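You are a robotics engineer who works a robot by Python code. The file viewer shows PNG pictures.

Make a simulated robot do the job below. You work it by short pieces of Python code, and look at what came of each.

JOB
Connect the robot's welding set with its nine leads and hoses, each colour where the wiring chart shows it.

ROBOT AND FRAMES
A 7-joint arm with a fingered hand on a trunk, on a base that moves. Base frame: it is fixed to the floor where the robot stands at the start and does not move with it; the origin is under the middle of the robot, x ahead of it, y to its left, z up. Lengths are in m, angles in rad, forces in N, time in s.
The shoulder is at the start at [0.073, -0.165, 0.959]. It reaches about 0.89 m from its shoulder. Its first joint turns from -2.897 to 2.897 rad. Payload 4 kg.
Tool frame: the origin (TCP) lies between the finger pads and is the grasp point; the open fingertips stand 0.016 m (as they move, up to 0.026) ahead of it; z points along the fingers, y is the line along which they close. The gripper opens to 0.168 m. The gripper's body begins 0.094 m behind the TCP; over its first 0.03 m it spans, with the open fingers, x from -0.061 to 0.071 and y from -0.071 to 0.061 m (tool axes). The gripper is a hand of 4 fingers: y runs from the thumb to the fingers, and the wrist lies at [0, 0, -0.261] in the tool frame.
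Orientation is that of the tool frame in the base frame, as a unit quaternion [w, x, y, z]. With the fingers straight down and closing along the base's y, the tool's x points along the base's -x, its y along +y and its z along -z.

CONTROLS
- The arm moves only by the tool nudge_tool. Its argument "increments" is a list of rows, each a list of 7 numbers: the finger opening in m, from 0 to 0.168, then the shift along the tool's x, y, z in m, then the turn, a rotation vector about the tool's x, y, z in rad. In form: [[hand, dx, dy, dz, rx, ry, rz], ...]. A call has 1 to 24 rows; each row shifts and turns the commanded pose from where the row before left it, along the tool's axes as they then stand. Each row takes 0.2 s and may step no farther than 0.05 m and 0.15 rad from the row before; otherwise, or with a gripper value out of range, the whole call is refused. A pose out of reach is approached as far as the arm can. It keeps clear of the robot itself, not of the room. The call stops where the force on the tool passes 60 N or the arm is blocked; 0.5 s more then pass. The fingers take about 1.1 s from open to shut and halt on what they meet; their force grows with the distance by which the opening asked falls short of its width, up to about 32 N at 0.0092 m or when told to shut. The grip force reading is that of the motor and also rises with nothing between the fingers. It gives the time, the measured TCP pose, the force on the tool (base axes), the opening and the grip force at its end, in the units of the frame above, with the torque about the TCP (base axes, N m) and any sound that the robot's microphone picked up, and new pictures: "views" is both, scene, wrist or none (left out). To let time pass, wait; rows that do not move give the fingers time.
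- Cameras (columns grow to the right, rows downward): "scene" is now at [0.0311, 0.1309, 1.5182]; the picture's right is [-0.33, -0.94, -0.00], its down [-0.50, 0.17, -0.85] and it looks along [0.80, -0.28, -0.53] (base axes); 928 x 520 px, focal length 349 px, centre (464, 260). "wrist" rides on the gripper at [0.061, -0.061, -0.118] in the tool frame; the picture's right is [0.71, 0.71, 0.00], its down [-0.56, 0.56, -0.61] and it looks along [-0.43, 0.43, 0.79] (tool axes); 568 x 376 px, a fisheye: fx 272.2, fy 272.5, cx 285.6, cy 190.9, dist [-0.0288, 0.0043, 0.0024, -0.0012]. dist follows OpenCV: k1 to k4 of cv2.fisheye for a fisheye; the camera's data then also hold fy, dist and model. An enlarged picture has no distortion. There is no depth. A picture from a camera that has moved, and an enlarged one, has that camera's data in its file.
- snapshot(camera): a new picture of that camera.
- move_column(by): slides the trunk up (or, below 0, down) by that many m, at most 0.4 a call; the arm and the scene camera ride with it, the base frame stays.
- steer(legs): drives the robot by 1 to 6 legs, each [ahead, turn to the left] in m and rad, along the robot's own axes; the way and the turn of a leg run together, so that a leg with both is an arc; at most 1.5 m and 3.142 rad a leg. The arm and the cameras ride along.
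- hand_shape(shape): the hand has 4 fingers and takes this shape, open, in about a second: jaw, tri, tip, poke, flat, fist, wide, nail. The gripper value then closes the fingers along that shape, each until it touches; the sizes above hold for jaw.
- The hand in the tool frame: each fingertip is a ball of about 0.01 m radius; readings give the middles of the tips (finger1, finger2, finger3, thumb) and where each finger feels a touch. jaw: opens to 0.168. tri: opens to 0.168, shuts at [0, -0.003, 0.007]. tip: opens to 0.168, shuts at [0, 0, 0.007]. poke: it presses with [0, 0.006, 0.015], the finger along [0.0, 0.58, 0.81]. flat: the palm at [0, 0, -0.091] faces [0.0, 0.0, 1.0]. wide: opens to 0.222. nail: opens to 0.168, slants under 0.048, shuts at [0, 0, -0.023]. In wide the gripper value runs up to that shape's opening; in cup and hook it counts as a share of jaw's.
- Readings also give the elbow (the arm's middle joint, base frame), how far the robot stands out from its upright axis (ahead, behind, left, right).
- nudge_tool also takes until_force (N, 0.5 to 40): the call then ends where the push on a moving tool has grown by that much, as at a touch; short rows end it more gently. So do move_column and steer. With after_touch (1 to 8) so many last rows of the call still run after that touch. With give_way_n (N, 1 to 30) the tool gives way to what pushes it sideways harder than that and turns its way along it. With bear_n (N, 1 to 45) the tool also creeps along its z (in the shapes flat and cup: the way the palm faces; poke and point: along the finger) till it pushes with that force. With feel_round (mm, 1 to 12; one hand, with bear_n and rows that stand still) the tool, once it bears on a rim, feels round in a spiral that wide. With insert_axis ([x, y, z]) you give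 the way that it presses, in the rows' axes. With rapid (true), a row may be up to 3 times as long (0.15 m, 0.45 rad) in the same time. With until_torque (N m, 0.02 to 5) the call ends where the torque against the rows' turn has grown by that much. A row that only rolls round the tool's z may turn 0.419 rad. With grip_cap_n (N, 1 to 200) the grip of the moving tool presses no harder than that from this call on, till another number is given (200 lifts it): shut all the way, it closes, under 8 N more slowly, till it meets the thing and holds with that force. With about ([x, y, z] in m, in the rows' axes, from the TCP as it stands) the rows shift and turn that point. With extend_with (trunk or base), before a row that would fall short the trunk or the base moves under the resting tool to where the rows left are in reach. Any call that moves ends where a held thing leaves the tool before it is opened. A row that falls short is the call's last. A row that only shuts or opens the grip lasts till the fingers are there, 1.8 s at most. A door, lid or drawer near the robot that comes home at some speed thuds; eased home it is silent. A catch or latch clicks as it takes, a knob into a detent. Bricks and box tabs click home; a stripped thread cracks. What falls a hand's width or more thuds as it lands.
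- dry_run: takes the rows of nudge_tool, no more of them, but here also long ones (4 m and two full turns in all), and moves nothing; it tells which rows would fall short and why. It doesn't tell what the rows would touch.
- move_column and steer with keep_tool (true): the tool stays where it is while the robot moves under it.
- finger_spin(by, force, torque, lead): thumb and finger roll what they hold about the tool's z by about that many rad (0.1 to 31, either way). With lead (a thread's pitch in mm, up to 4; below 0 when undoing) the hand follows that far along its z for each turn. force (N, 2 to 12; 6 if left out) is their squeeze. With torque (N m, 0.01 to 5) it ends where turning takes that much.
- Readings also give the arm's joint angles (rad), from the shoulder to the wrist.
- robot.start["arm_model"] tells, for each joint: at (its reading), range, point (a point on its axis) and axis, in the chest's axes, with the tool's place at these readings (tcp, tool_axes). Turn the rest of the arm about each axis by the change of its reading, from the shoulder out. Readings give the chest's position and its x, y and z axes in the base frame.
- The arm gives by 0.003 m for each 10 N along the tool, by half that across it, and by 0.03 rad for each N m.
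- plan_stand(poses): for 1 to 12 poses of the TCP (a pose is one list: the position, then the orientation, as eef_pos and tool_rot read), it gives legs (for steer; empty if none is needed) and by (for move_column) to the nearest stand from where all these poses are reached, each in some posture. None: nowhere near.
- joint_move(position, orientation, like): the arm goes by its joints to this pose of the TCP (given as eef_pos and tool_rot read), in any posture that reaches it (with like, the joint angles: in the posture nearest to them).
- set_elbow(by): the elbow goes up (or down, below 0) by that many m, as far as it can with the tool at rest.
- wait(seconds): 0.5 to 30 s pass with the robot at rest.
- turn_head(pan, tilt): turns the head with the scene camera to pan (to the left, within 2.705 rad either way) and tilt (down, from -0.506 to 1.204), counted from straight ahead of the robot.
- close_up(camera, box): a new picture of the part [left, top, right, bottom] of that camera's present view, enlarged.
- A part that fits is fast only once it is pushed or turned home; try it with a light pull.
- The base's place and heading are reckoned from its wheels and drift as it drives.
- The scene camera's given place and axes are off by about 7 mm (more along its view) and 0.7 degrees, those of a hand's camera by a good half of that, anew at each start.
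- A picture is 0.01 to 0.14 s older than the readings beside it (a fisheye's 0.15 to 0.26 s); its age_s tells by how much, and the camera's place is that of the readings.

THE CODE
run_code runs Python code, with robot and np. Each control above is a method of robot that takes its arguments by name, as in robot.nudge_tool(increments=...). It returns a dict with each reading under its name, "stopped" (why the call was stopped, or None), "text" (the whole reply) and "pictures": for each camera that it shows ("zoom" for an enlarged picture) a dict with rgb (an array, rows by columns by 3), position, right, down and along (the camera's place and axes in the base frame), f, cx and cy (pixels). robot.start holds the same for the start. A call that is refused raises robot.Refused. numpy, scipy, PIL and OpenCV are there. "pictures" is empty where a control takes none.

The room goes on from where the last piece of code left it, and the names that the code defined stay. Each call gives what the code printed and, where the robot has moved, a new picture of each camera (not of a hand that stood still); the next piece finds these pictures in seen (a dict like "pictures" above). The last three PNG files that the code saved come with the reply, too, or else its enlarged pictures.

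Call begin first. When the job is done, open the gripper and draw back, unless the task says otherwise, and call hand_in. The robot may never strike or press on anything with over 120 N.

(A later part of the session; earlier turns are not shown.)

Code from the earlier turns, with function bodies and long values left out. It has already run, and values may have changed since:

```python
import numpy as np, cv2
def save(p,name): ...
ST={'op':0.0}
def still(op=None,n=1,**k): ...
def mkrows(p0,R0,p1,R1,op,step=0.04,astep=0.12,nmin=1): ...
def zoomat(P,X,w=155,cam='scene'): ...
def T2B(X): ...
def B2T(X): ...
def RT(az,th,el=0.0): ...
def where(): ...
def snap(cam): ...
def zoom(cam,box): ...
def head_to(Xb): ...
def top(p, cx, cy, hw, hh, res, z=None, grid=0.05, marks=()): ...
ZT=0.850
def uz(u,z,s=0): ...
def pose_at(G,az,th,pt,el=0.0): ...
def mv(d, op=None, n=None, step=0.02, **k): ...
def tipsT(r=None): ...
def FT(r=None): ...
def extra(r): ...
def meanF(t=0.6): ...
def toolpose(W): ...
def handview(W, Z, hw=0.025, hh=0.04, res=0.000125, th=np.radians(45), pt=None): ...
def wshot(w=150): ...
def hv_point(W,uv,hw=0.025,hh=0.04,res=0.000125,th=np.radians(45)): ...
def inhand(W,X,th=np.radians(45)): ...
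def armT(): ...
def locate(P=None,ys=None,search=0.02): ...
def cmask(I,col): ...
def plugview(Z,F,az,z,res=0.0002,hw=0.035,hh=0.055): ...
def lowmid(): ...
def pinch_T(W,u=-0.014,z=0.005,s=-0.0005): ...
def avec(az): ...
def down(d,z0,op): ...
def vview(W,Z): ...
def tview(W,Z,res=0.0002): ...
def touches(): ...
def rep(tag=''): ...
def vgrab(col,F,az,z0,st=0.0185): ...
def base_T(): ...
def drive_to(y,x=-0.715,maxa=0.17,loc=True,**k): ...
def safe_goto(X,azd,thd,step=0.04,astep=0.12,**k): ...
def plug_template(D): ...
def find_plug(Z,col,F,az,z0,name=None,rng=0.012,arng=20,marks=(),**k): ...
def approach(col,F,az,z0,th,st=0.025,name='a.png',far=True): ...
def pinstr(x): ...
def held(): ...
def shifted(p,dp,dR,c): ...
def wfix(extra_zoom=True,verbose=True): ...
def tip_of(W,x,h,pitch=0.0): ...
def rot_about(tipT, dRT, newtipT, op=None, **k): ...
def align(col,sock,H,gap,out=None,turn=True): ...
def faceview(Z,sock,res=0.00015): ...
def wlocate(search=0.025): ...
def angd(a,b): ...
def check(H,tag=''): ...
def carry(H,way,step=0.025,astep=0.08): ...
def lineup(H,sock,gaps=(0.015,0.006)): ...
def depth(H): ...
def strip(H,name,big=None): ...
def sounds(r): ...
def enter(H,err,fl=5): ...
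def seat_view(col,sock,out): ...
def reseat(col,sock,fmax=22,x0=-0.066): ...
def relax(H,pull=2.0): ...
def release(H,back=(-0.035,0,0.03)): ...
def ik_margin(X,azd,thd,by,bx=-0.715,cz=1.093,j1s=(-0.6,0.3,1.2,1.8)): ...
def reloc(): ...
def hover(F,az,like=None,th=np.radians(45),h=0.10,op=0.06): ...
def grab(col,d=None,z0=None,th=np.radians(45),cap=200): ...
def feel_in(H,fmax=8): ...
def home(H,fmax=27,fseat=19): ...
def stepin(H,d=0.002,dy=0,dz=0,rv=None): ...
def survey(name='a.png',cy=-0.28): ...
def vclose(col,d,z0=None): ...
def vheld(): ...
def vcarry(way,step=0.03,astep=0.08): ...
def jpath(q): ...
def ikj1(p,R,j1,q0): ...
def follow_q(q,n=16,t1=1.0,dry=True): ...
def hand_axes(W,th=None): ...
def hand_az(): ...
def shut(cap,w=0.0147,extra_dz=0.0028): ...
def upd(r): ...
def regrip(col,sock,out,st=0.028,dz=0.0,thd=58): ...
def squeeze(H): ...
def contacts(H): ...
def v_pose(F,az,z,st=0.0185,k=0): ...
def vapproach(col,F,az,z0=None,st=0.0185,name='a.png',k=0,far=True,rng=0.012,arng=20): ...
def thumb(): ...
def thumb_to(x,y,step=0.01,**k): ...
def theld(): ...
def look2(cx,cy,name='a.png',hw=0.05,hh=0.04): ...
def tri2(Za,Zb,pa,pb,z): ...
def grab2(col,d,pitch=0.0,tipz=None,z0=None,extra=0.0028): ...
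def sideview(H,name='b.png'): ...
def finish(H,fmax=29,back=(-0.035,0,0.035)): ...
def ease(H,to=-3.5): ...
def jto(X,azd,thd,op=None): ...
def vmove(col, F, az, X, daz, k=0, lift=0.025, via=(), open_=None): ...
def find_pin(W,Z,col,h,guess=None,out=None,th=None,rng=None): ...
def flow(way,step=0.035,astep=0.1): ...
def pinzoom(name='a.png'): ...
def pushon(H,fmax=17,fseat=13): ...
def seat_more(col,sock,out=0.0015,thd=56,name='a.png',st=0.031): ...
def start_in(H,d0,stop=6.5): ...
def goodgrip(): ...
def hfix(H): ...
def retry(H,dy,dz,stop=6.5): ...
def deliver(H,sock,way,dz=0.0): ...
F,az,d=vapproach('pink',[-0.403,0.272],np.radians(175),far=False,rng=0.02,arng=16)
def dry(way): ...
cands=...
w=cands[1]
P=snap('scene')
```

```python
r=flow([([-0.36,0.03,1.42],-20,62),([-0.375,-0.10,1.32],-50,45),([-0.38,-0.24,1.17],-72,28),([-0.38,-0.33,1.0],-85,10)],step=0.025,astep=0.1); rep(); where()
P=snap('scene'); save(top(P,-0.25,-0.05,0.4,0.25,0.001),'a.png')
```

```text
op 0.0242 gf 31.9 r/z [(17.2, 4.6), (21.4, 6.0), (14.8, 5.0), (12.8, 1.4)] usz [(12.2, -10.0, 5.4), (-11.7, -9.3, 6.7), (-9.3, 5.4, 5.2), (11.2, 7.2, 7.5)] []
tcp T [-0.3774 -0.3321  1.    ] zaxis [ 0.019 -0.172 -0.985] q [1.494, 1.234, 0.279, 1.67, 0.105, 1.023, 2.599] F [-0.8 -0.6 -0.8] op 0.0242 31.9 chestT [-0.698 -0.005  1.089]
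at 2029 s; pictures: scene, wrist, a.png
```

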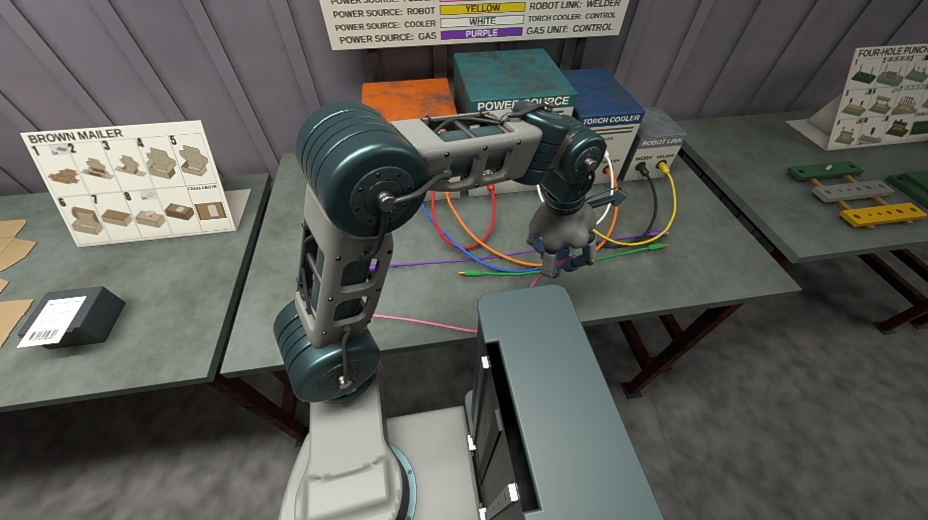

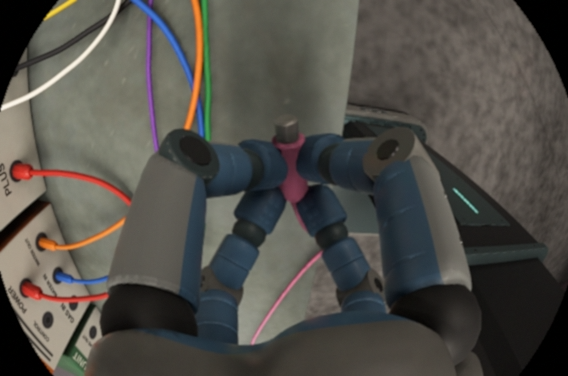

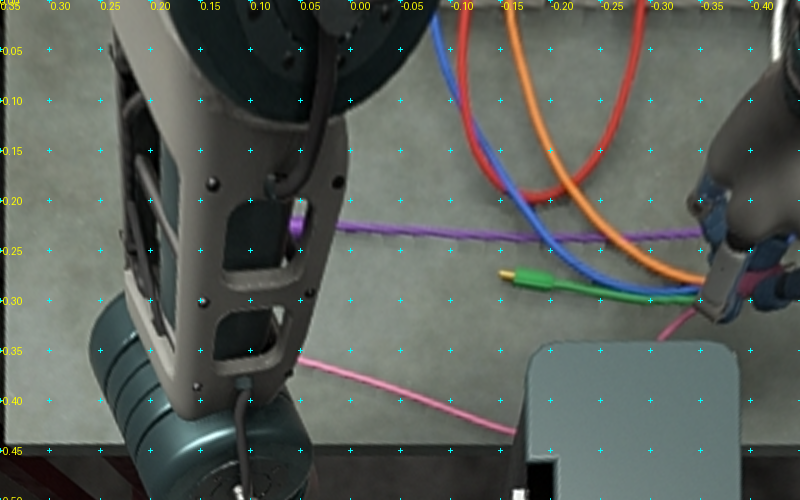

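```python
r=safe_goto([-0.32,-0.34,1.0],-85,5,step=0.02)
r=upd(robot.steer(legs=[[-0.25,0]])); rep(); print(base_T()); where()
P=head_to(T2B([-0.3,-0.2,0.85])); save(top(P,-0.28,-0.25,0.45,0.22,0.001),'a.png')
```

```text
op 0.0242 gf 32.6 r/z [(17.2, 4.6), (21.4, 6.0), (14.8, 5.0), (12.8, 1.4)] usz [(12.1, -10.3, 5.0), (-11.0, -10.3, 6.9), (-8.8, 5.4, 4.3), (11.5, 7.4, 6.7)] []
(array([-0.698 , -0.2546]), np.float64(1.5720344758647575))
tcp T [-0.3217 -0.5918  0.9988] zaxis [ 0.012 -0.091 -0.996] q [1.569, 1.049, 0.436, 1.442, 0.094, 1.178, 2.71] F [ 0.2  0.4 -0.4] op 0.0242 32.6 chestT [-0.698 -0.255  1.088]
at 2033 s; pictures: scene, wrist, a.png
```

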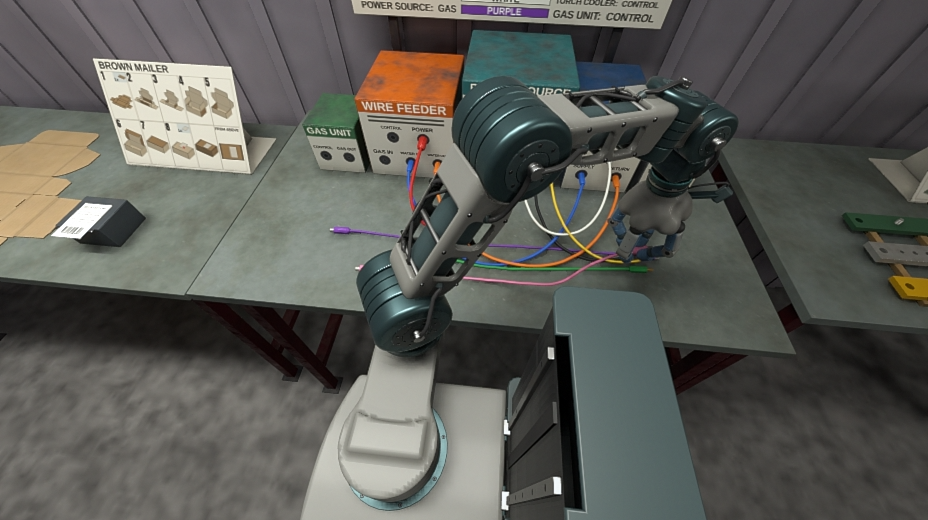

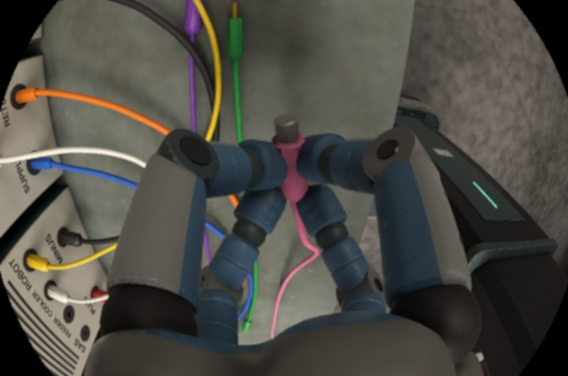

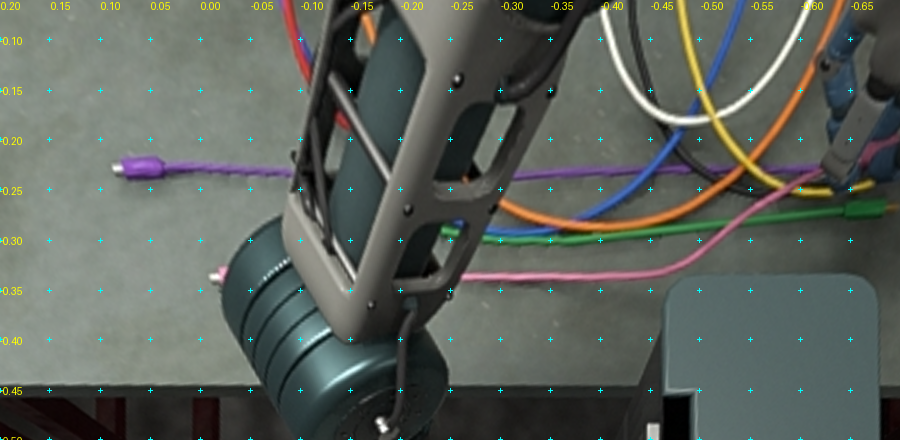

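```python
r=safe_goto([-0.355,-0.60,0.96],-88,3,step=0.02)
r=upd(robot.steer(legs=[[-0.24,0]])); rep(); print(base_T()); where()
if vheld():
    r=safe_goto([-0.35,-0.865,0.885],-88,0,step=0.02); r=mv([0,0,-0.024],n=12,until_force=2); still(0.042,2); mv([0,0,0.1],n=3)
    r=safe_goto([-0.27,-0.70,1.10],-20,20,op=0.05)
P=head_to(T2B([-0.3,-0.45,0.85])); save(top(P,-0.28,-0.5,0.45,0.22,0.001),'a.png')
```

```text
op 0.0242 gf 31.9 r/z [(17.2, 4.6), (21.4, 6.0), (14.8, 5.0), (12.8, 1.4)] usz [(12.6, -9.5, 4.1), (-11.4, -10.3, 7.1), (-9.1, 5.4, 6.2), (10.5, 6.9, 6.4)] []
(array([-0.6986, -0.4964]), np.float64(1.5755571621487683))
tcp T [-0.3524 -0.8386  0.9614] zaxis [ 0.002 -0.048 -0.999] q [1.583, 1.124, 0.475, 1.515, 0.044, 1.105, 2.717] F [-0.2 -0.3 -0.6] op 0.0242 31.9 chestT [-0.699 -0.496  1.088]
at 2046 s; pictures: scene, wrist, a.png
```

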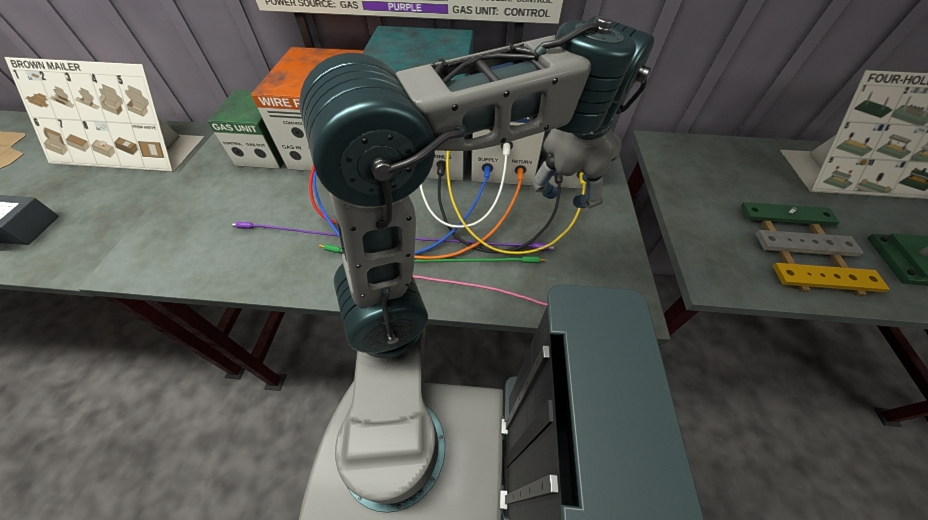

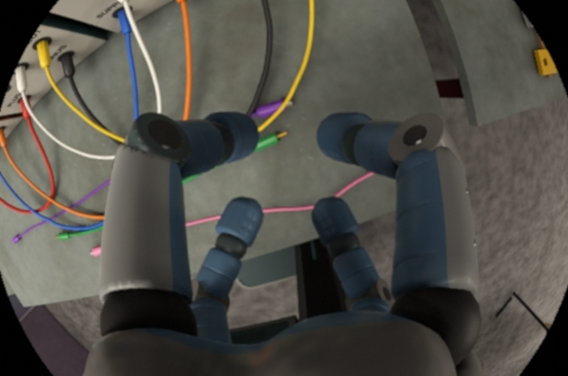

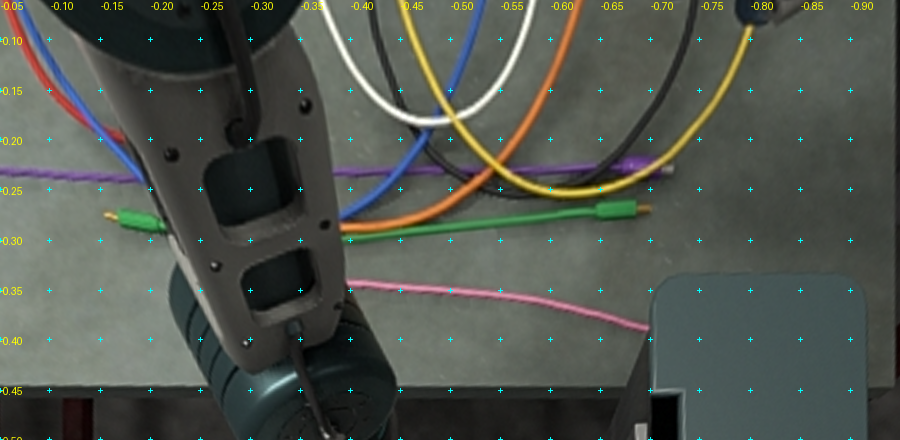

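```python
r=safe_goto([-0.25,-0.50,1.10],20,25,op=0.05)
drive_to(-0.04,x=-0.70,loc=False); W=wlocate(0.028)
r=safe_goto([-0.23,0.05,1.0],85,5)
F,az,d=vapproach('purple',[-0.227,0.074],np.radians(90),far=True,rng=0.015); where()
```

```text
wlocate 9 6 rms 0.00037 shift [-0.002   0.0035  0.    ] 0.0005 base (array([-0.6997, -0.0369]), np.float64(1.5776545894675884))
v [-0.2249  0.0742  0.8583] 92.4 {'score': np.float64(0.88)} d [ 0.0014  0.0013 -0.0361]
tcp T [-0.2262  0.0548  0.9001] zaxis [ 0.001  0.003 -1.   ] q [0.925, 0.855, 0.3, 2.011, -0.002, 0.831, 0.583] F [-0.6 -0.3  0.7] op 0.0537 0.1 chestT [-0.7   -0.037  1.087]
at 2055 s; pictures: scene, wrist, a.png
```

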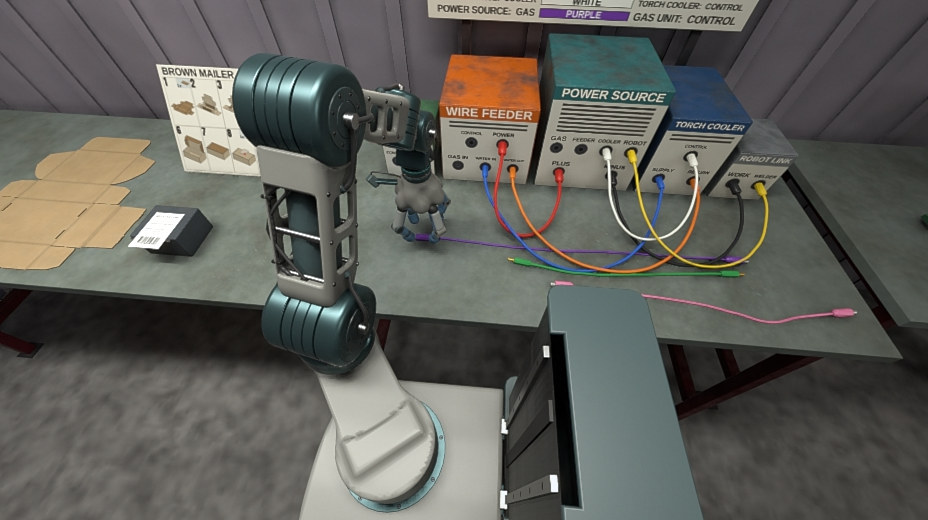

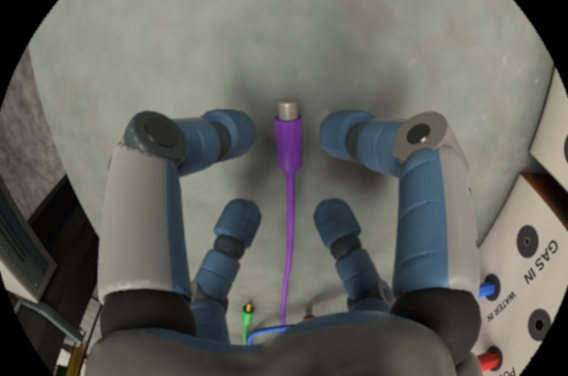

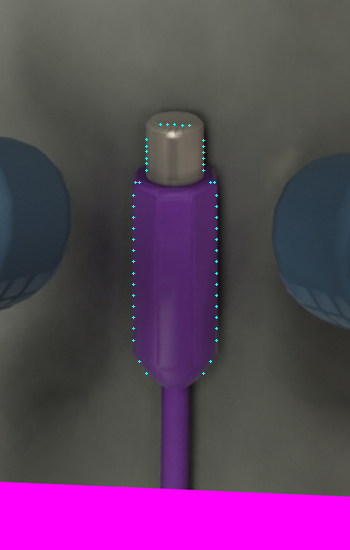

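```python
up=[([-0.23,0.28,0.90],90,0),([-0.28,0.45,1.10],75,30),([-0.30,0.42,1.33],45,55),([-0.33,0.33,1.52],22,85),([-0.35,0.25,1.64],8,108)]
dn=[([-0.36,0.10,1.56],-10,90),([-0.37,-0.06,1.44],-32,65),([-0.38,-0.22,1.28],-58,42),([-0.385,-0.34,1.10],-78,20)]
def dry(way,step=0.12,astep=0.4):
    p0,R0=ST['p'].copy(),ST['R'].copy(); rows=[]; idx=[]
    for i,(X,a_,t_) in enumerate(way):
        p1,R1=T2B(X),RT(np.radians(a_),np.radians(t_)); rr=mkrows(p0,R0,p1,R1,ST['op'],step,astep); rows+=rr; idx+=[i]*len(rr); p0,R0=p1,R1
    print(idx,robot.dry_run(increments=rows[:24])['text'].split('\n')[0][:400])
dry(up+dn,0.16,0.5)
```

```text
[0, 0, 1, 1, 2, 2, 3, 3, 4, 5, 5, 6, 6, 7, 7, 8, 8] every row is in reach
at 2055 s; pictures: scene, wrist
```

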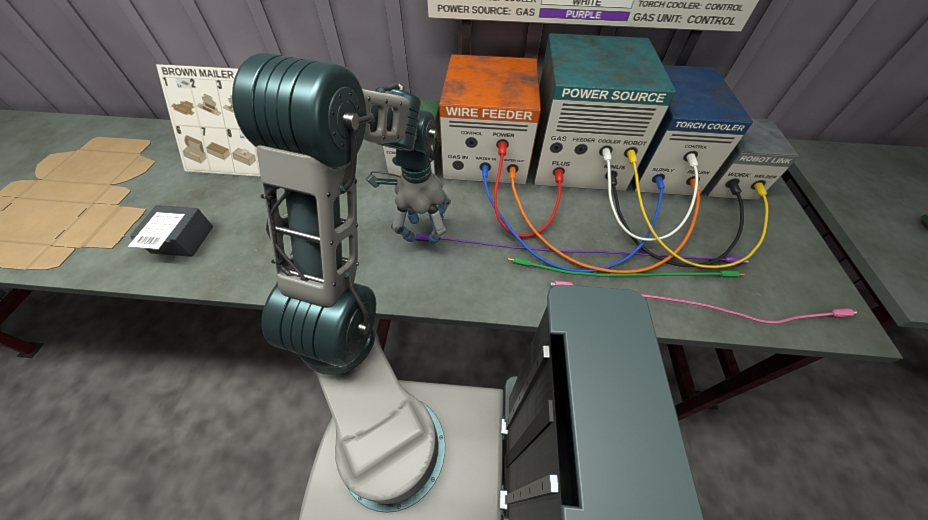

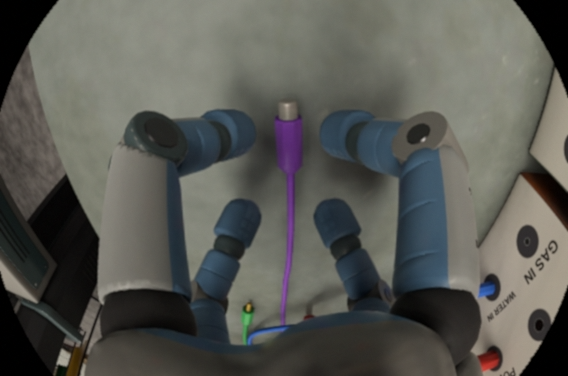

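```python
vclose('purple',d)
if vheld():
    mv([0,0,0.015],n=2)
    for i in range(6):
        r=mv([0,0.04,0.003],n=2); F_=FT(); print(B2T(ST['p']).round(3),F_.round(1))
        if not vheld() or F_[1]<-3: break
rep(); P=head_to(T2B([-0.25,-0.35,0.85])); Zs=zoomat(P,T2B([-0.22,-0.45,0.86]),330,'scene'); save(top(Zs,-0.2,-0.45,0.36,0.18,0.0008),'a.png')
```

```text
tips [0.0117 0.0105 0.0105 0.0111]
vshut op 0.0251 gf 22.5 r/z [(15.1, 4.7), (18.6, 5.2), (16.9, 4.5), (15.1, 3.6)] usz [(11.2, -8.6, 3.5), (-10.3, -8.1, 4.4), (-10.9, 7.4, 3.6), (11.1, 8.0, 4.2)] []
[-0.225  0.094  0.885] [-0.2 -0.5  0.2]
[-0.223  0.134  0.887] [ 0.2 -1.2  0.7]
[-0.225  0.175  0.891] [ 0.5 -0.3  0.8]
[-0.225  0.214  0.895] [ 0.4 -0.4 -0.1]
[-0.226  0.254  0.898] [-0.3 -0.8 -1.3]
[-0.227  0.295  0.902] [-0.5 -0.8 -0.1]
 op 0.0247 gf 22.4 r/z [(15.9, 3.2), (18.5, 5.0), (16.9, 4.5), (16.7, 4.0)] usz [(11.1, -8.0, 3.5), (-9.9, -7.5, 5.2), (-8.7, 8.3, 5.3), (11.2, 8.2, 4.5)] []
at 2070 s; pictures: scene, wrist, a.png
```

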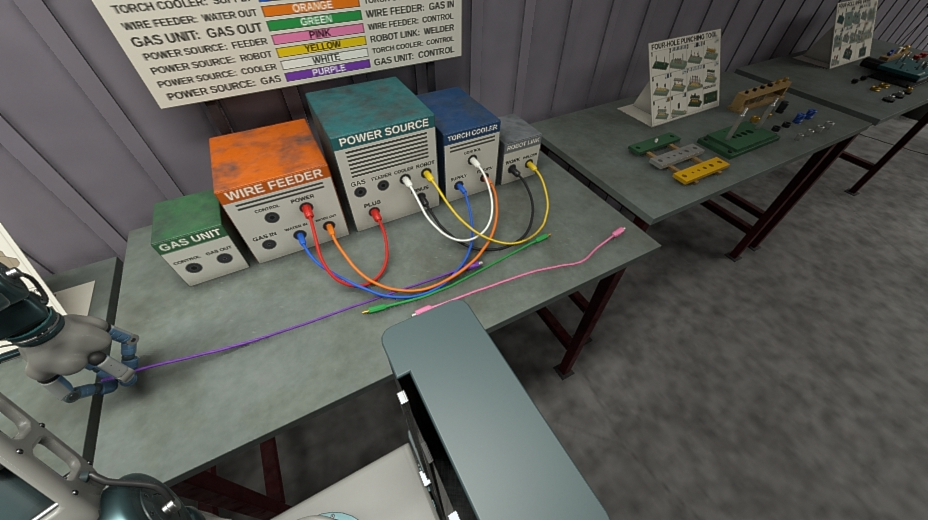

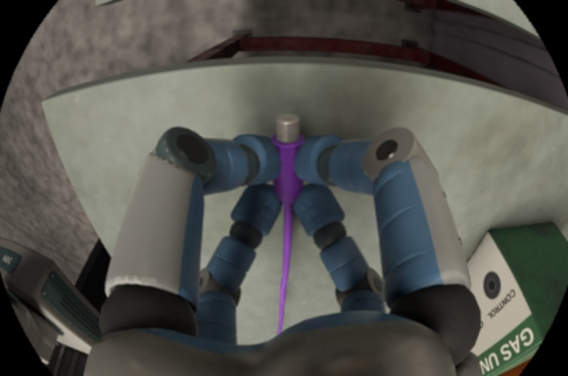

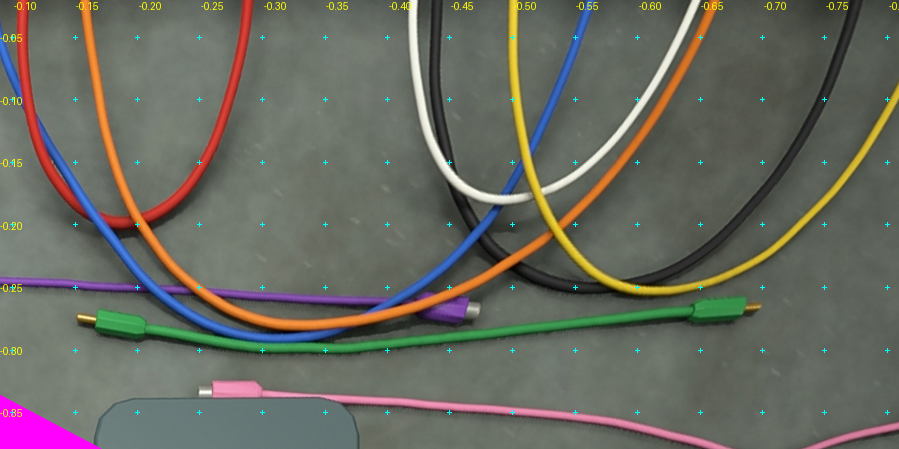

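```python
for X,a_,t_ in (([-0.24,0.35,0.94],86,8),([-0.26,0.41,1.01],81,18),([-0.28,0.45,1.10],75,30),([-0.29,0.45,1.21],60,42)):
    r=safe_goto(X,a_,t_,step=0.02,astep=0.08); F_=FT(); print(X,F_.round(1))
    if r is None or not vheld() or np.linalg.norm(F_)>3: break
rep(); P=snap('scene'); Zs=zoomat(P,T2B([-0.22,-0.25,0.86]),400,'scene'); save(top(Zs,-0.2,-0.25,0.36,0.18,0.0008),'a.png')
```

```text
[-0.24, 0.35, 0.94] [ 0.2 -0.4 -0.1]
goto residual 0.004 0.001 []
[-0.26, 0.41, 1.01] [-0.7 -0.7 -0.1]
[-0.28, 0.45, 1.1] [-0.1  0.7 -0.8]
[-0.29, 0.45, 1.21] [ 0.2 -0.4 -1.5]
 op 0.0249 gf 22.2 r/z [(16.8, 3.2), (17.5, 4.7), (16.9, 3.3), (16.9, 3.9)] usz [(10.6, -7.5, 3.8), (-8.6, -7.6, 3.7), (-8.6, 7.2, 3.7), (12.2, 7.3, 3.6)] []
at 2076 s; pictures: scene, wrist, a.png
```

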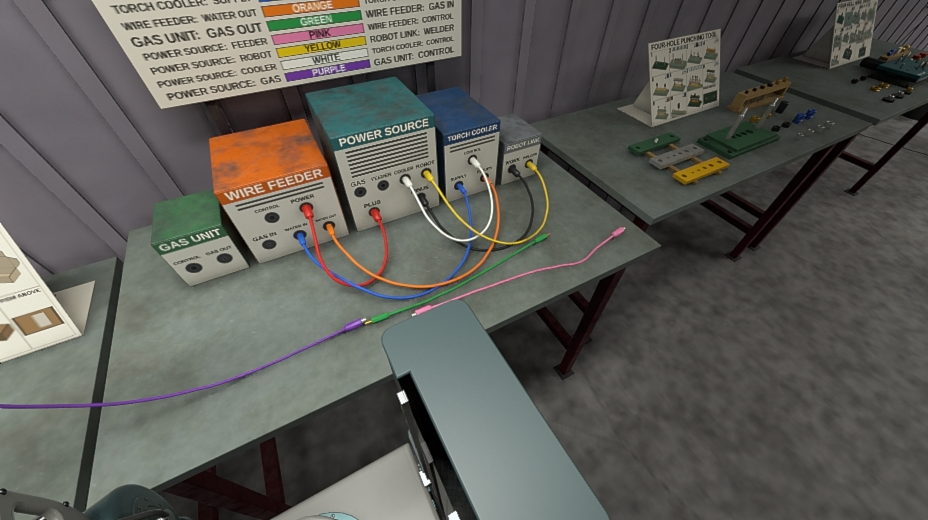

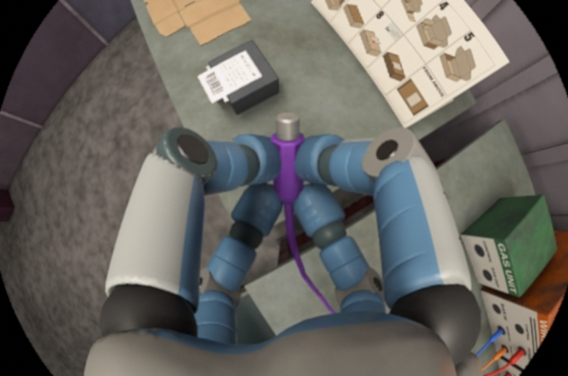

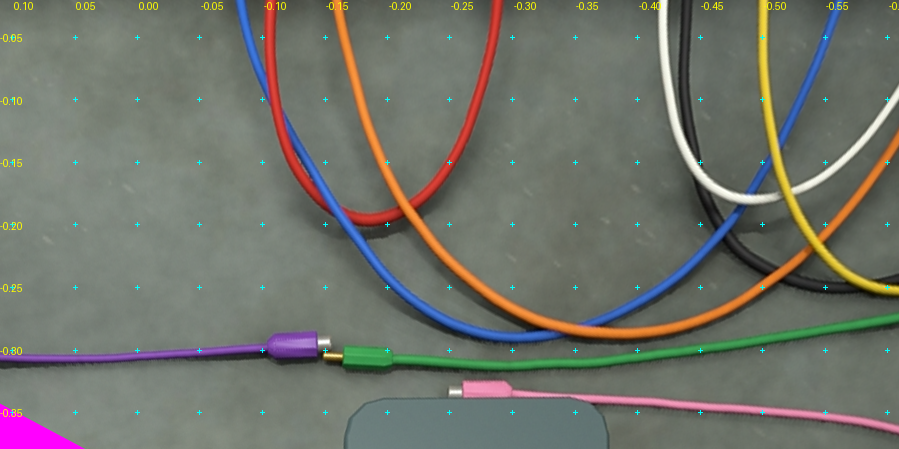

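```python
r=flow([([-0.30,0.42,1.35],42,57),([-0.33,0.34,1.52],22,85),([-0.345,0.26,1.63],8,108)],step=0.025,astep=0.08); rep(); where()
P=head_to(T2B([-0.33,0.15,0.95])); 
```

```text
op 0.0254 gf 32.2 r/z [(16.3, 4.5), (17.4, 4.3), (16.9, 3.3), (16.2, 4.7)] usz [(12.0, -9.1, 4.0), (-8.0, -6.7, 4.2), (-8.2, 6.9, 4.4), (11.4, 8.8, 3.9)] []
tcp T [-0.3439  0.2614  1.6302] zaxis [0.943 0.134 0.304] q [-0.133, 1.262, -0.367, 1.255, 0.312, 0.344, 2.147] F [-0.5  0.6 -0.2] op 0.0254 32.2 chestT [-0.7   -0.037  1.087]
at 2083 s; pictures: scene, wrist
```

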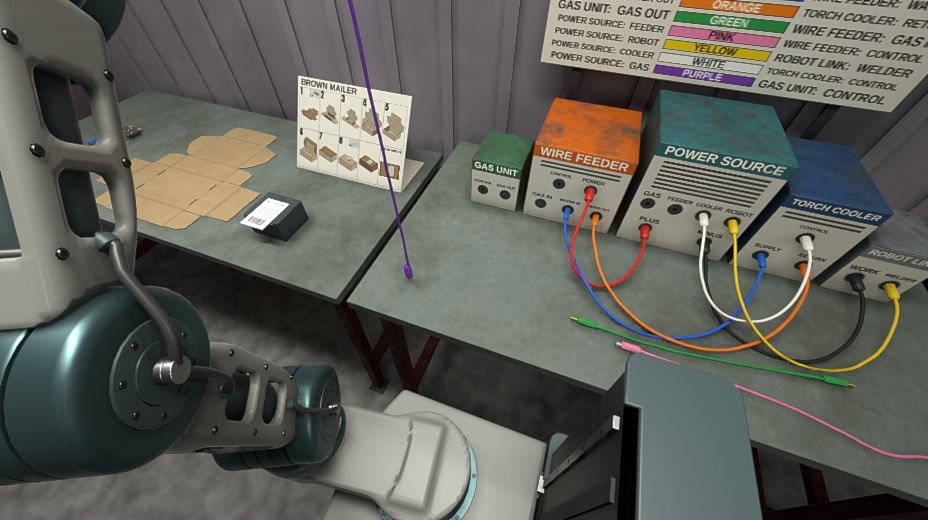

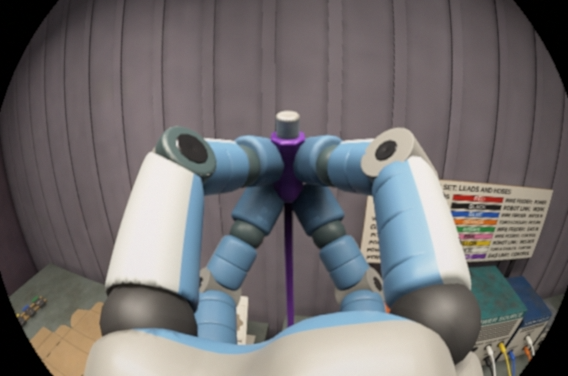

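```python
r=flow([([-0.355,0.07,1.57],-12,90),([-0.37,-0.10,1.46],-35,65),([-0.375,-0.25,1.30],-60,42),([-0.38,-0.36,1.10],-78,20)],step=0.03,astep=0.1); rep(); where()
P=head_to(T2B([-0.33,-0.05,0.85])); save(top(P,-0.28,-0.05,0.42,0.22,0.001),'a.png')
```

```text
op 0.0256 gf 22.2 r/z [(14.5, 3.2), (15.6, 4.3), (16.9, 3.3), (15.8, 3.4)] usz [(11.0, -6.9, 5.0), (-7.1, -6.6, 5.5), (-8.5, 6.8, 5.7), (12.4, 9.0, 7.5)] []
tcp T [-0.3785 -0.3601  1.0993] zaxis [ 0.072 -0.332 -0.94 ] q [2.093, 0.318, -0.204, 1.93, 0.37, 1.082, 2.529] F [ 0.5  0.1 -1.2] op 0.0256 22.2 chestT [-0.699 -0.037  1.089]
at 2092 s; pictures: scene, wrist, a.png
```

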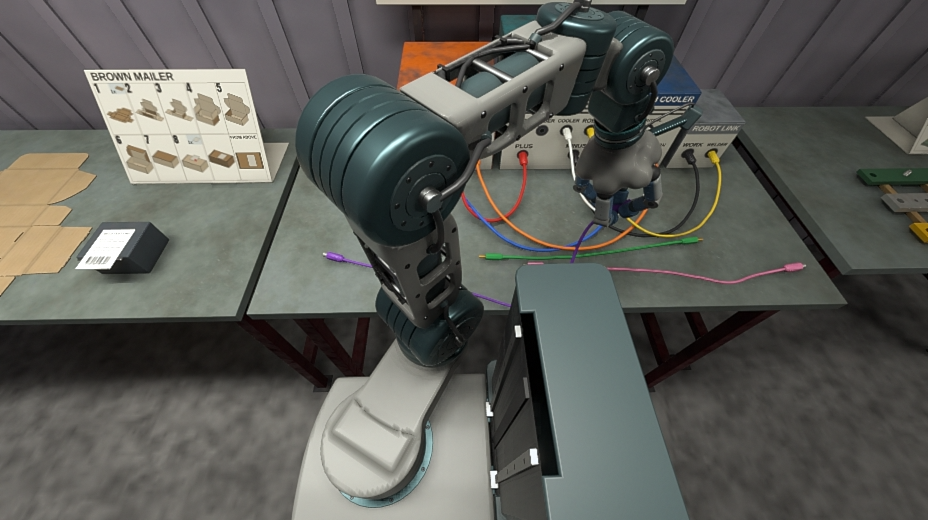

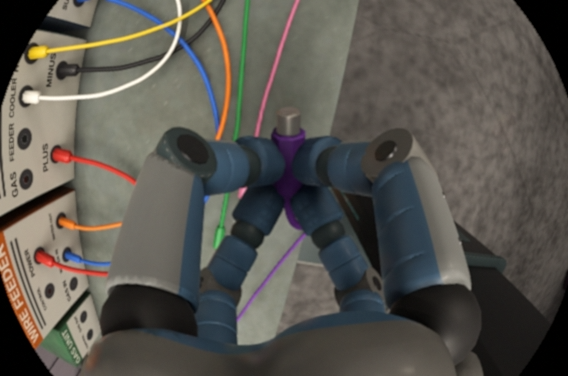

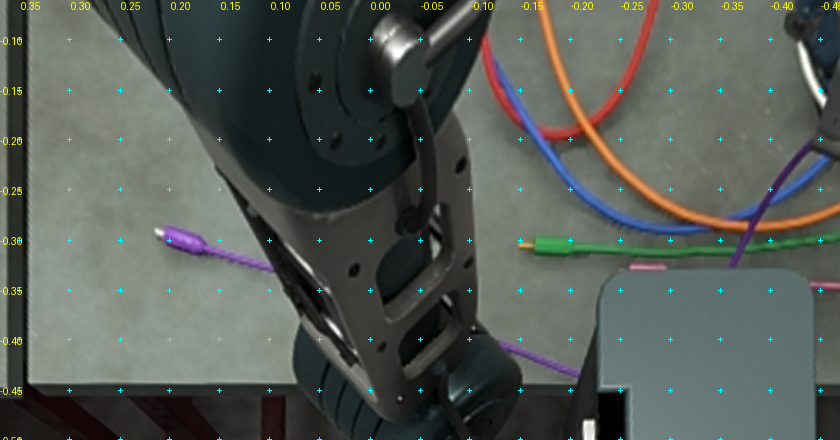

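```python
r=safe_goto([-0.35,-0.36,1.08],-80,15,step=0.02); r=upd(robot.steer(legs=[[-0.12,0]])); r=safe_goto([-0.36,-0.52,0.97],-85,5,step=0.02); rep(); where()
W=snap('wrist'); P=snap('scene'); save(top(P,-0.28,-0.15,0.42,0.22,0.001),'a.png')
```

```text
op 0.0248 gf 22.7 r/z [(14.5, 3.2), (15.6, 4.3), (15.9, 3.7), (15.8, 3.4)] usz [(10.5, -7.6, 4.2), (-7.4, -6.1, 5.6), (-7.8, 7.1, 6.9), (11.7, 7.1, 7.9)] []
tcp T [-0.3588 -0.5196  0.9688] zaxis [ 0.009 -0.086 -0.996] q [2.173, 0.38, 0.243, 1.827, 0.073, 0.995, 2.8] F [ 0.5 -0.   0.6] op 0.0248 22.7 chestT [-0.698 -0.158  1.088]
at 2096 s; pictures: scene, wrist, a.png
```

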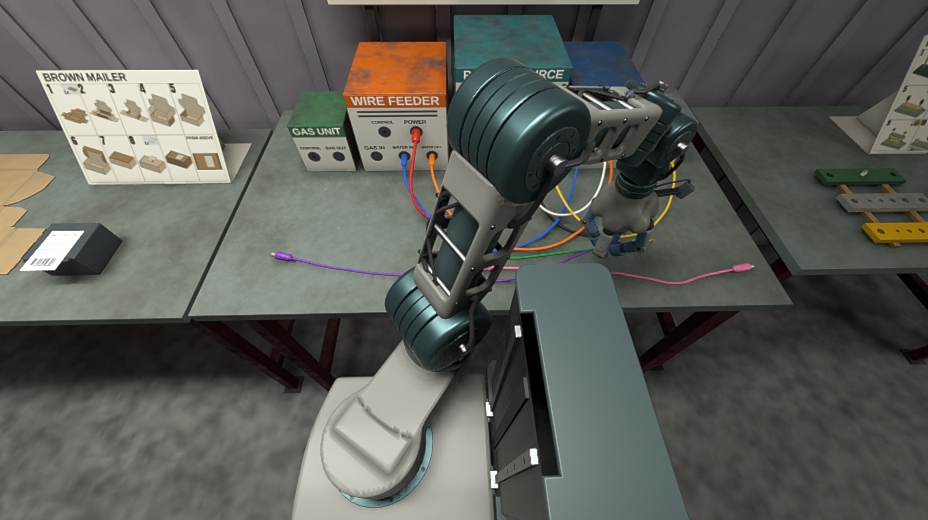

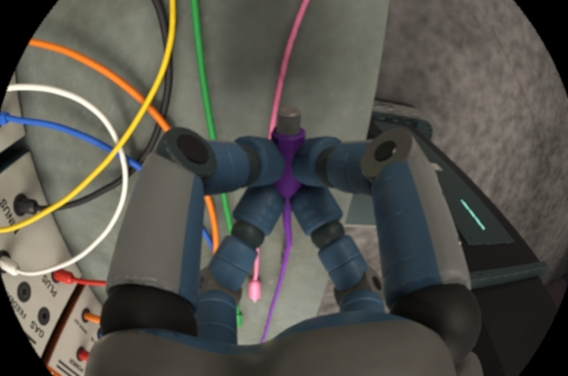

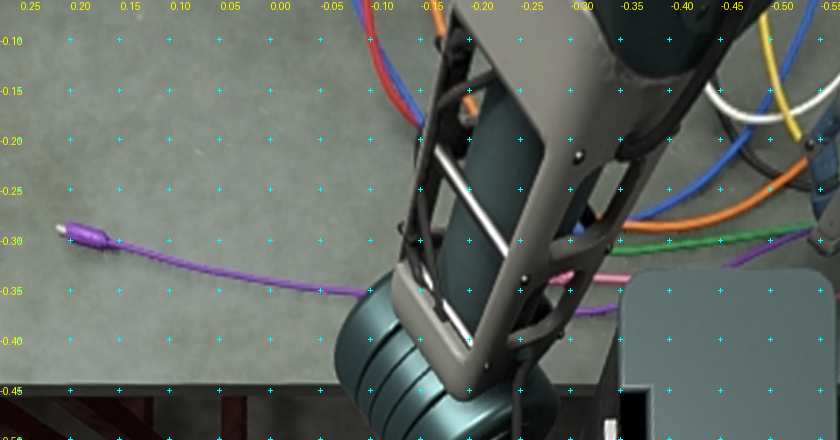

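```python
r=safe_goto([-0.392,-0.545,0.888],-88,0,step=0.02); r=mv([0,0,-0.026],n=12,until_force=2); print((tipsT()-[0,0,ZT]).round(3)); still(0.042,2); mv([0,0,0.1],n=3)
r=safe_goto([-0.33,-0.35,1.05],-10,10,op=0.06); r=safe_goto([-0.31,-0.22,1.0],85,10,op=0.11); still(n=1); W=wlocate(0.02)
Z1=zoomat(W,T2B([-0.32,-0.22,0.857]),300,'wrist'); save(top(Z1,-0.32,-0.22,0.14,0.11,0.0004,z=ZT+0.007,grid=0.02),'a.png')
```

```text
[[-0.403 -0.557  0.015]
 [-0.403 -0.536  0.014]
 [-0.382 -0.534  0.014]
 [-0.383 -0.555  0.015]]
wlocate: too few 2
at 2109 s; pictures: scene, wrist, a.png
```

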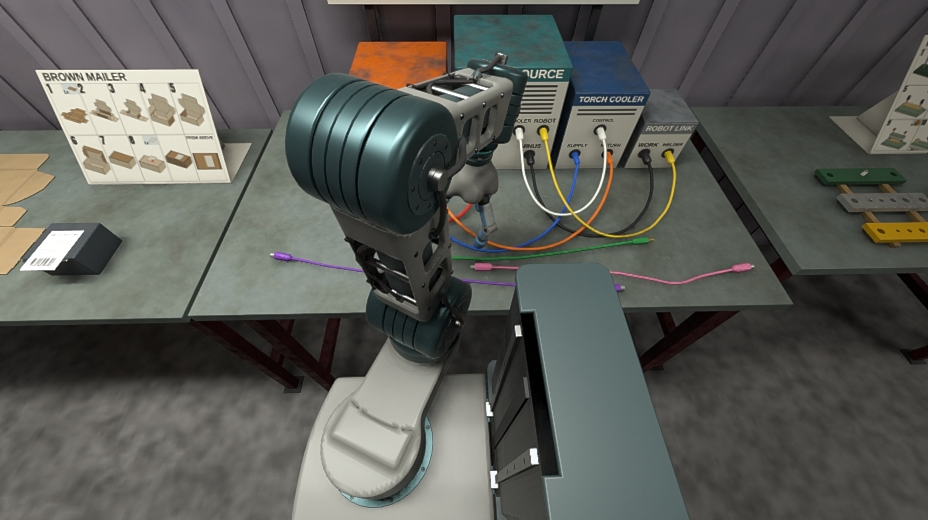

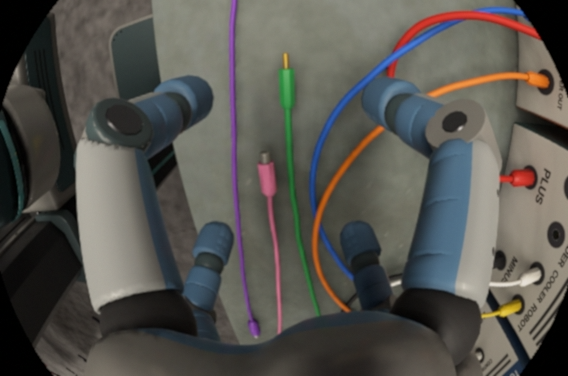

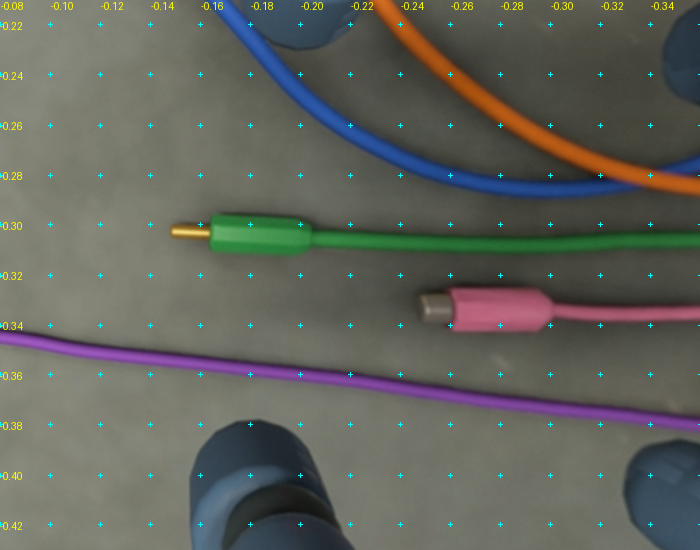

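```python
r=safe_goto([-0.24,-0.15,1.08],20,25,op=0.05); drive_to(0.04,x=-0.70,loc=False); W=wlocate(0.028)
r=safe_goto([-0.30,-0.15,1.0],80,5)
res=vmove('green',[-0.303,-0.165],np.radians(88),(-0.19,0.30),-10,k=0,lift=0.035,via=[(-0.30,0.0,0),(-0.27,0.16,-5)]); print(res)
r=safe_goto([-0.25,0.1,1.05],10,20,op=0.06); r=safe_goto([-0.28,-0.13,1.0],-45,25,op=0.11); still(n=1); where()
W=snap('wrist'); Z1=zoomat(W,T2B([-0.28,-0.16,0.857]),300,'wrist'); save(top(Z1,-0.28,-0.16,0.14,0.11,0.0004,z=ZT+0.007,grid=0.02),'a.png')
```

```text
wlocate 10 6 rms 0.00039 shift [ 0.0015 -0.0021  0.    ] 0.0012 base (array([-0.7005,  0.0407]), np.float64(1.5764346655200376))
v [-0.3047 -0.164   0.8573] 87.2 {'score': np.float64(0.95)} d [-0.0013  0.0023 -0.0397]
tips [0.0109 0.0107 0.0109 0.0097]
vshut op 0.0233 gf 32.0 r/z [(19.7, 6.0), (19.0, 6.1), (18.3, 4.9), (18.1, 5.3)] usz [(13.6, -8.5, 6.7), (-11.2, -6.5, 7.1), (-11.5, 7.4, 6.9), (12.4, 7.4, 7.6)] []
   !! STOPPED stopped in row 7: the held thing left the tool; the commanded pose is now the measured one
   ! stopped in row 7: the held thing left the tool; the commanded pose is now the measured one
STOP stopped in row 7: the held thing left the tool; the commanded pose is now the measured one
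PROBLEM op 0.0103 gf 0.0 r/z [(14.1, 7.2), (13.8, 6.3), (15.1, 6.2), (13.2, 6.9)] usz [] ['stopped in row 7: the held thing left the tool; the commanded pose is now the measured one']
None
tcp T [-0.28   -0.1292  1.0016] zaxis [ 0.298 -0.297 -0.907] q [1.604, 0.651, -0.265, 2.361, 0.052, 0.614, 2.424] F [-0.1 -0.7 -0.6] op 0.1095 0.0 chestT [-0.701  0.041  1.087]
at 2136 s; pictures: scene, wrist, a.png
```

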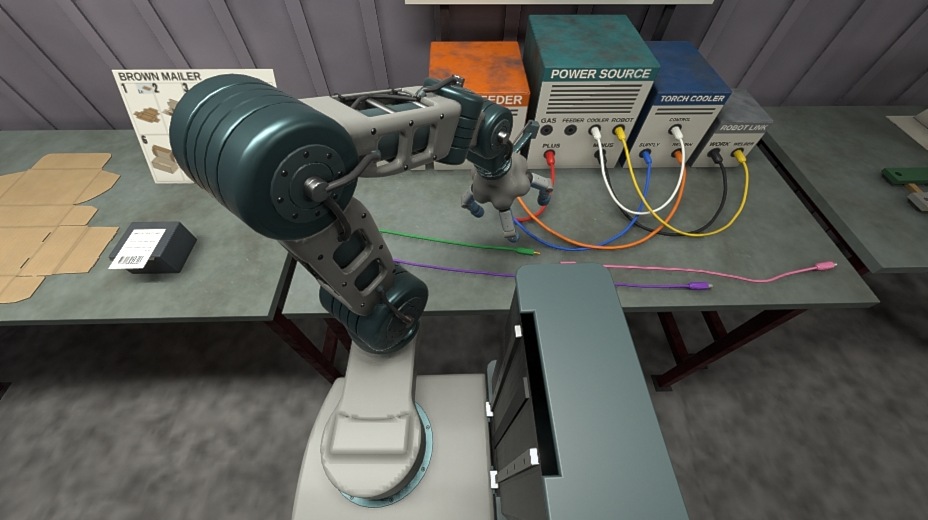

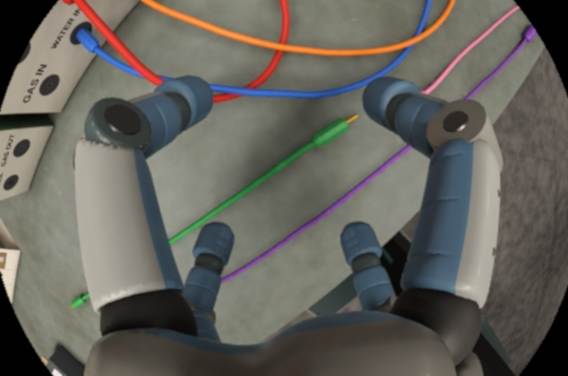

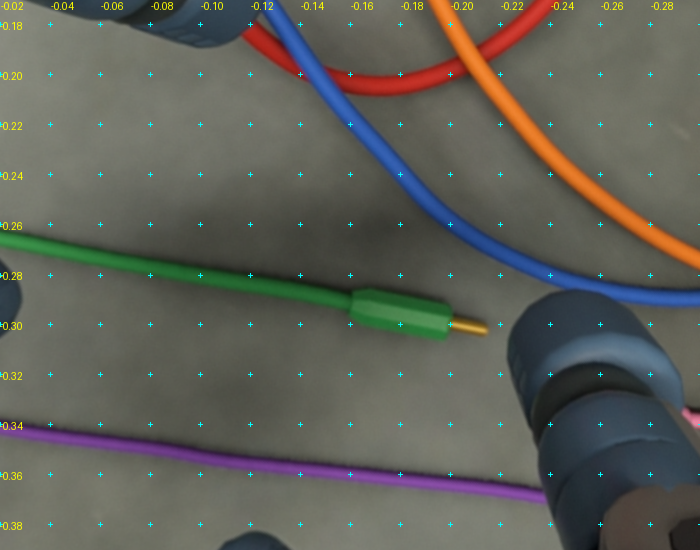

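```python
for by in (0.04,0.10,0.16,0.22,0.28): print(by,ik_margin([-0.295,-0.18,0.875],-101,33,by,bx=-0.70),ik_margin([-0.025,-0.007,0.918],0,33,by,bx=-0.70),ik_margin([-0.035,-0.007,0.918],0,56,by,bx=-0.70))
r=safe_goto([-0.24,0.2,1.05],40,20,op=0.12); still(n=1)
W=snap('wrist'); Z1=zoomat(W,T2B([-0.22,0.24,0.857]),330,'wrist'); save(top(Z1,-0.22,0.24,0.16,0.12,0.0005,z=ZT+0.007,grid=0.02),'a.png')
```

```text
0.04 (array([0.2 , 1.92, 1.06, 1.01, 0.73, 0.7 , 2.98]), np.float64(0.02)) (array([ 0.77,  1.35,  0.8 ,  1.3 , -0.33,  0.51,  2.05]), np.float64(0.95)) (array([ 0.5 ,  1.76,  0.88,  1.48, -0.56, -0.06,  1.89]), np.float64(0.6))
0.1 (array([0.44, 1.81, 1.06, 1.01, 0.66, 0.67, 2.92]), np.float64(0.08)) (array([ 0.89,  1.33,  0.85,  1.21, -0.4 ,  0.56,  2.01]), np.float64(0.99)) (array([ 0.63,  1.74,  0.94,  1.36, -0.64,  0.03,  1.85]), np.float64(0.61))
0.16 (array([0.66, 1.69, 1.09, 0.93, 0.61, 0.67, 2.84]), np.float64(0.16)) (array([ 1.47,  0.75,  0.68,  1.53, -0.37,  0.43,  1.95]), np.float64(1.04)) (array([ 1.37,  1.07,  0.73,  1.81, -0.69, -0.13,  1.68]), np.float64(0.76))
0.22 (array([0.91, 1.54, 1.13, 0.86, 0.57, 0.68, 2.77]), np.float64(0.23)) (array([ 1.57,  0.74,  0.78,  1.36, -0.43,  0.52,  1.93]), np.float64(1.03)) (array([ 1.46,  1.06,  0.82,  1.63, -0.74, -0.02,  1.68]), np.float64(0.73))
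0.28 (array([1.17, 1.33, 1.16, 0.79, 0.55, 0.69, 2.72]), np.float64(0.28)) (array([ 1.7 ,  0.66,  0.89,  1.15, -0.5 ,  0.61,  1.95]), np.float64(0.97)) (array([ 1.58,  1.  ,  0.92,  1.43, -0.78,  0.09,  1.72]), np.float64(0.69))
at 2140 s; pictures: scene, wrist, a.png
```

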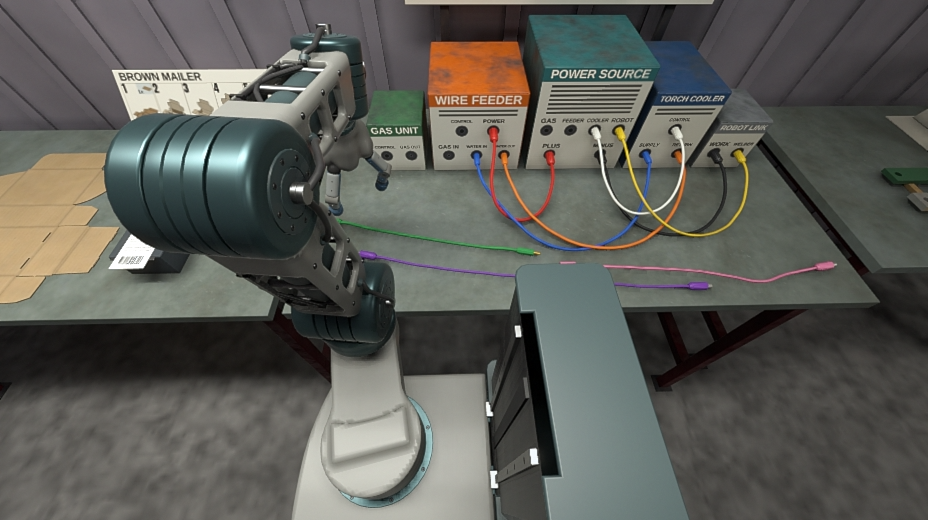

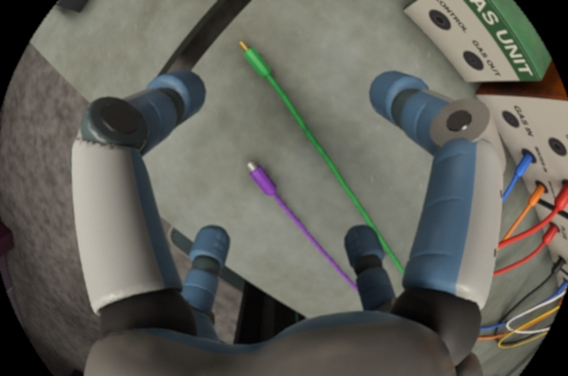

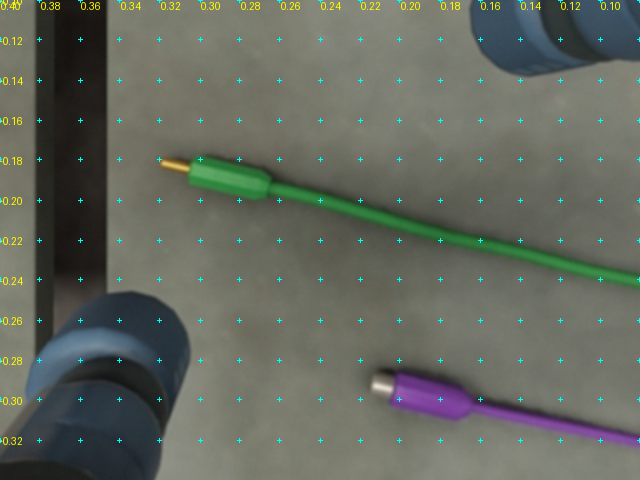

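```python
F,az,d=approach('green',[-0.184,0.304],np.radians(78),ZT,np.radians(32),st=0.027,far=True,name='c.png')
H=grab2('green',d,tipz=0.007,extra=0.0035); mv([0,0,0.02],n=2); rep('lift'); strip(H,'b.png')
```

```text
far [-0.1835  0.3055  0.8573] 76.6 {'score': np.float64(0.99)}
near [-0.1837  0.3058  0.8573] 76.6 {'score': np.float64(1.03)} d [-0.0018  0.0001 -0.0302]
down [0.0128 0.0119]
shut op 0.0277 gf 32.0 r/z [(3.6, -4.3), (16.1, 2.7), (15.9, 2.3), (11.4, 0.4)] usz [None, (-14.6, -7.8, 12.3), (-15.1, 7.4, 13.3), None] []
tips h 0.0174 h -0.0182 a 36.2 s -0.8 yaw -0.0 sc 0.995 0.8 F [-1.1 -1.   9.3]
lift op 0.0275 gf 31.9 r/z [(3.6, -4.3), (17.4, 2.7), (15.9, 2.3), (11.4, 0.4)] usz [None, (-15.6, -7.6, 12.0), (-14.1, 6.7, 13.5), None] []
at 2161 s; pictures: scene, wrist, c.png, b.png
```

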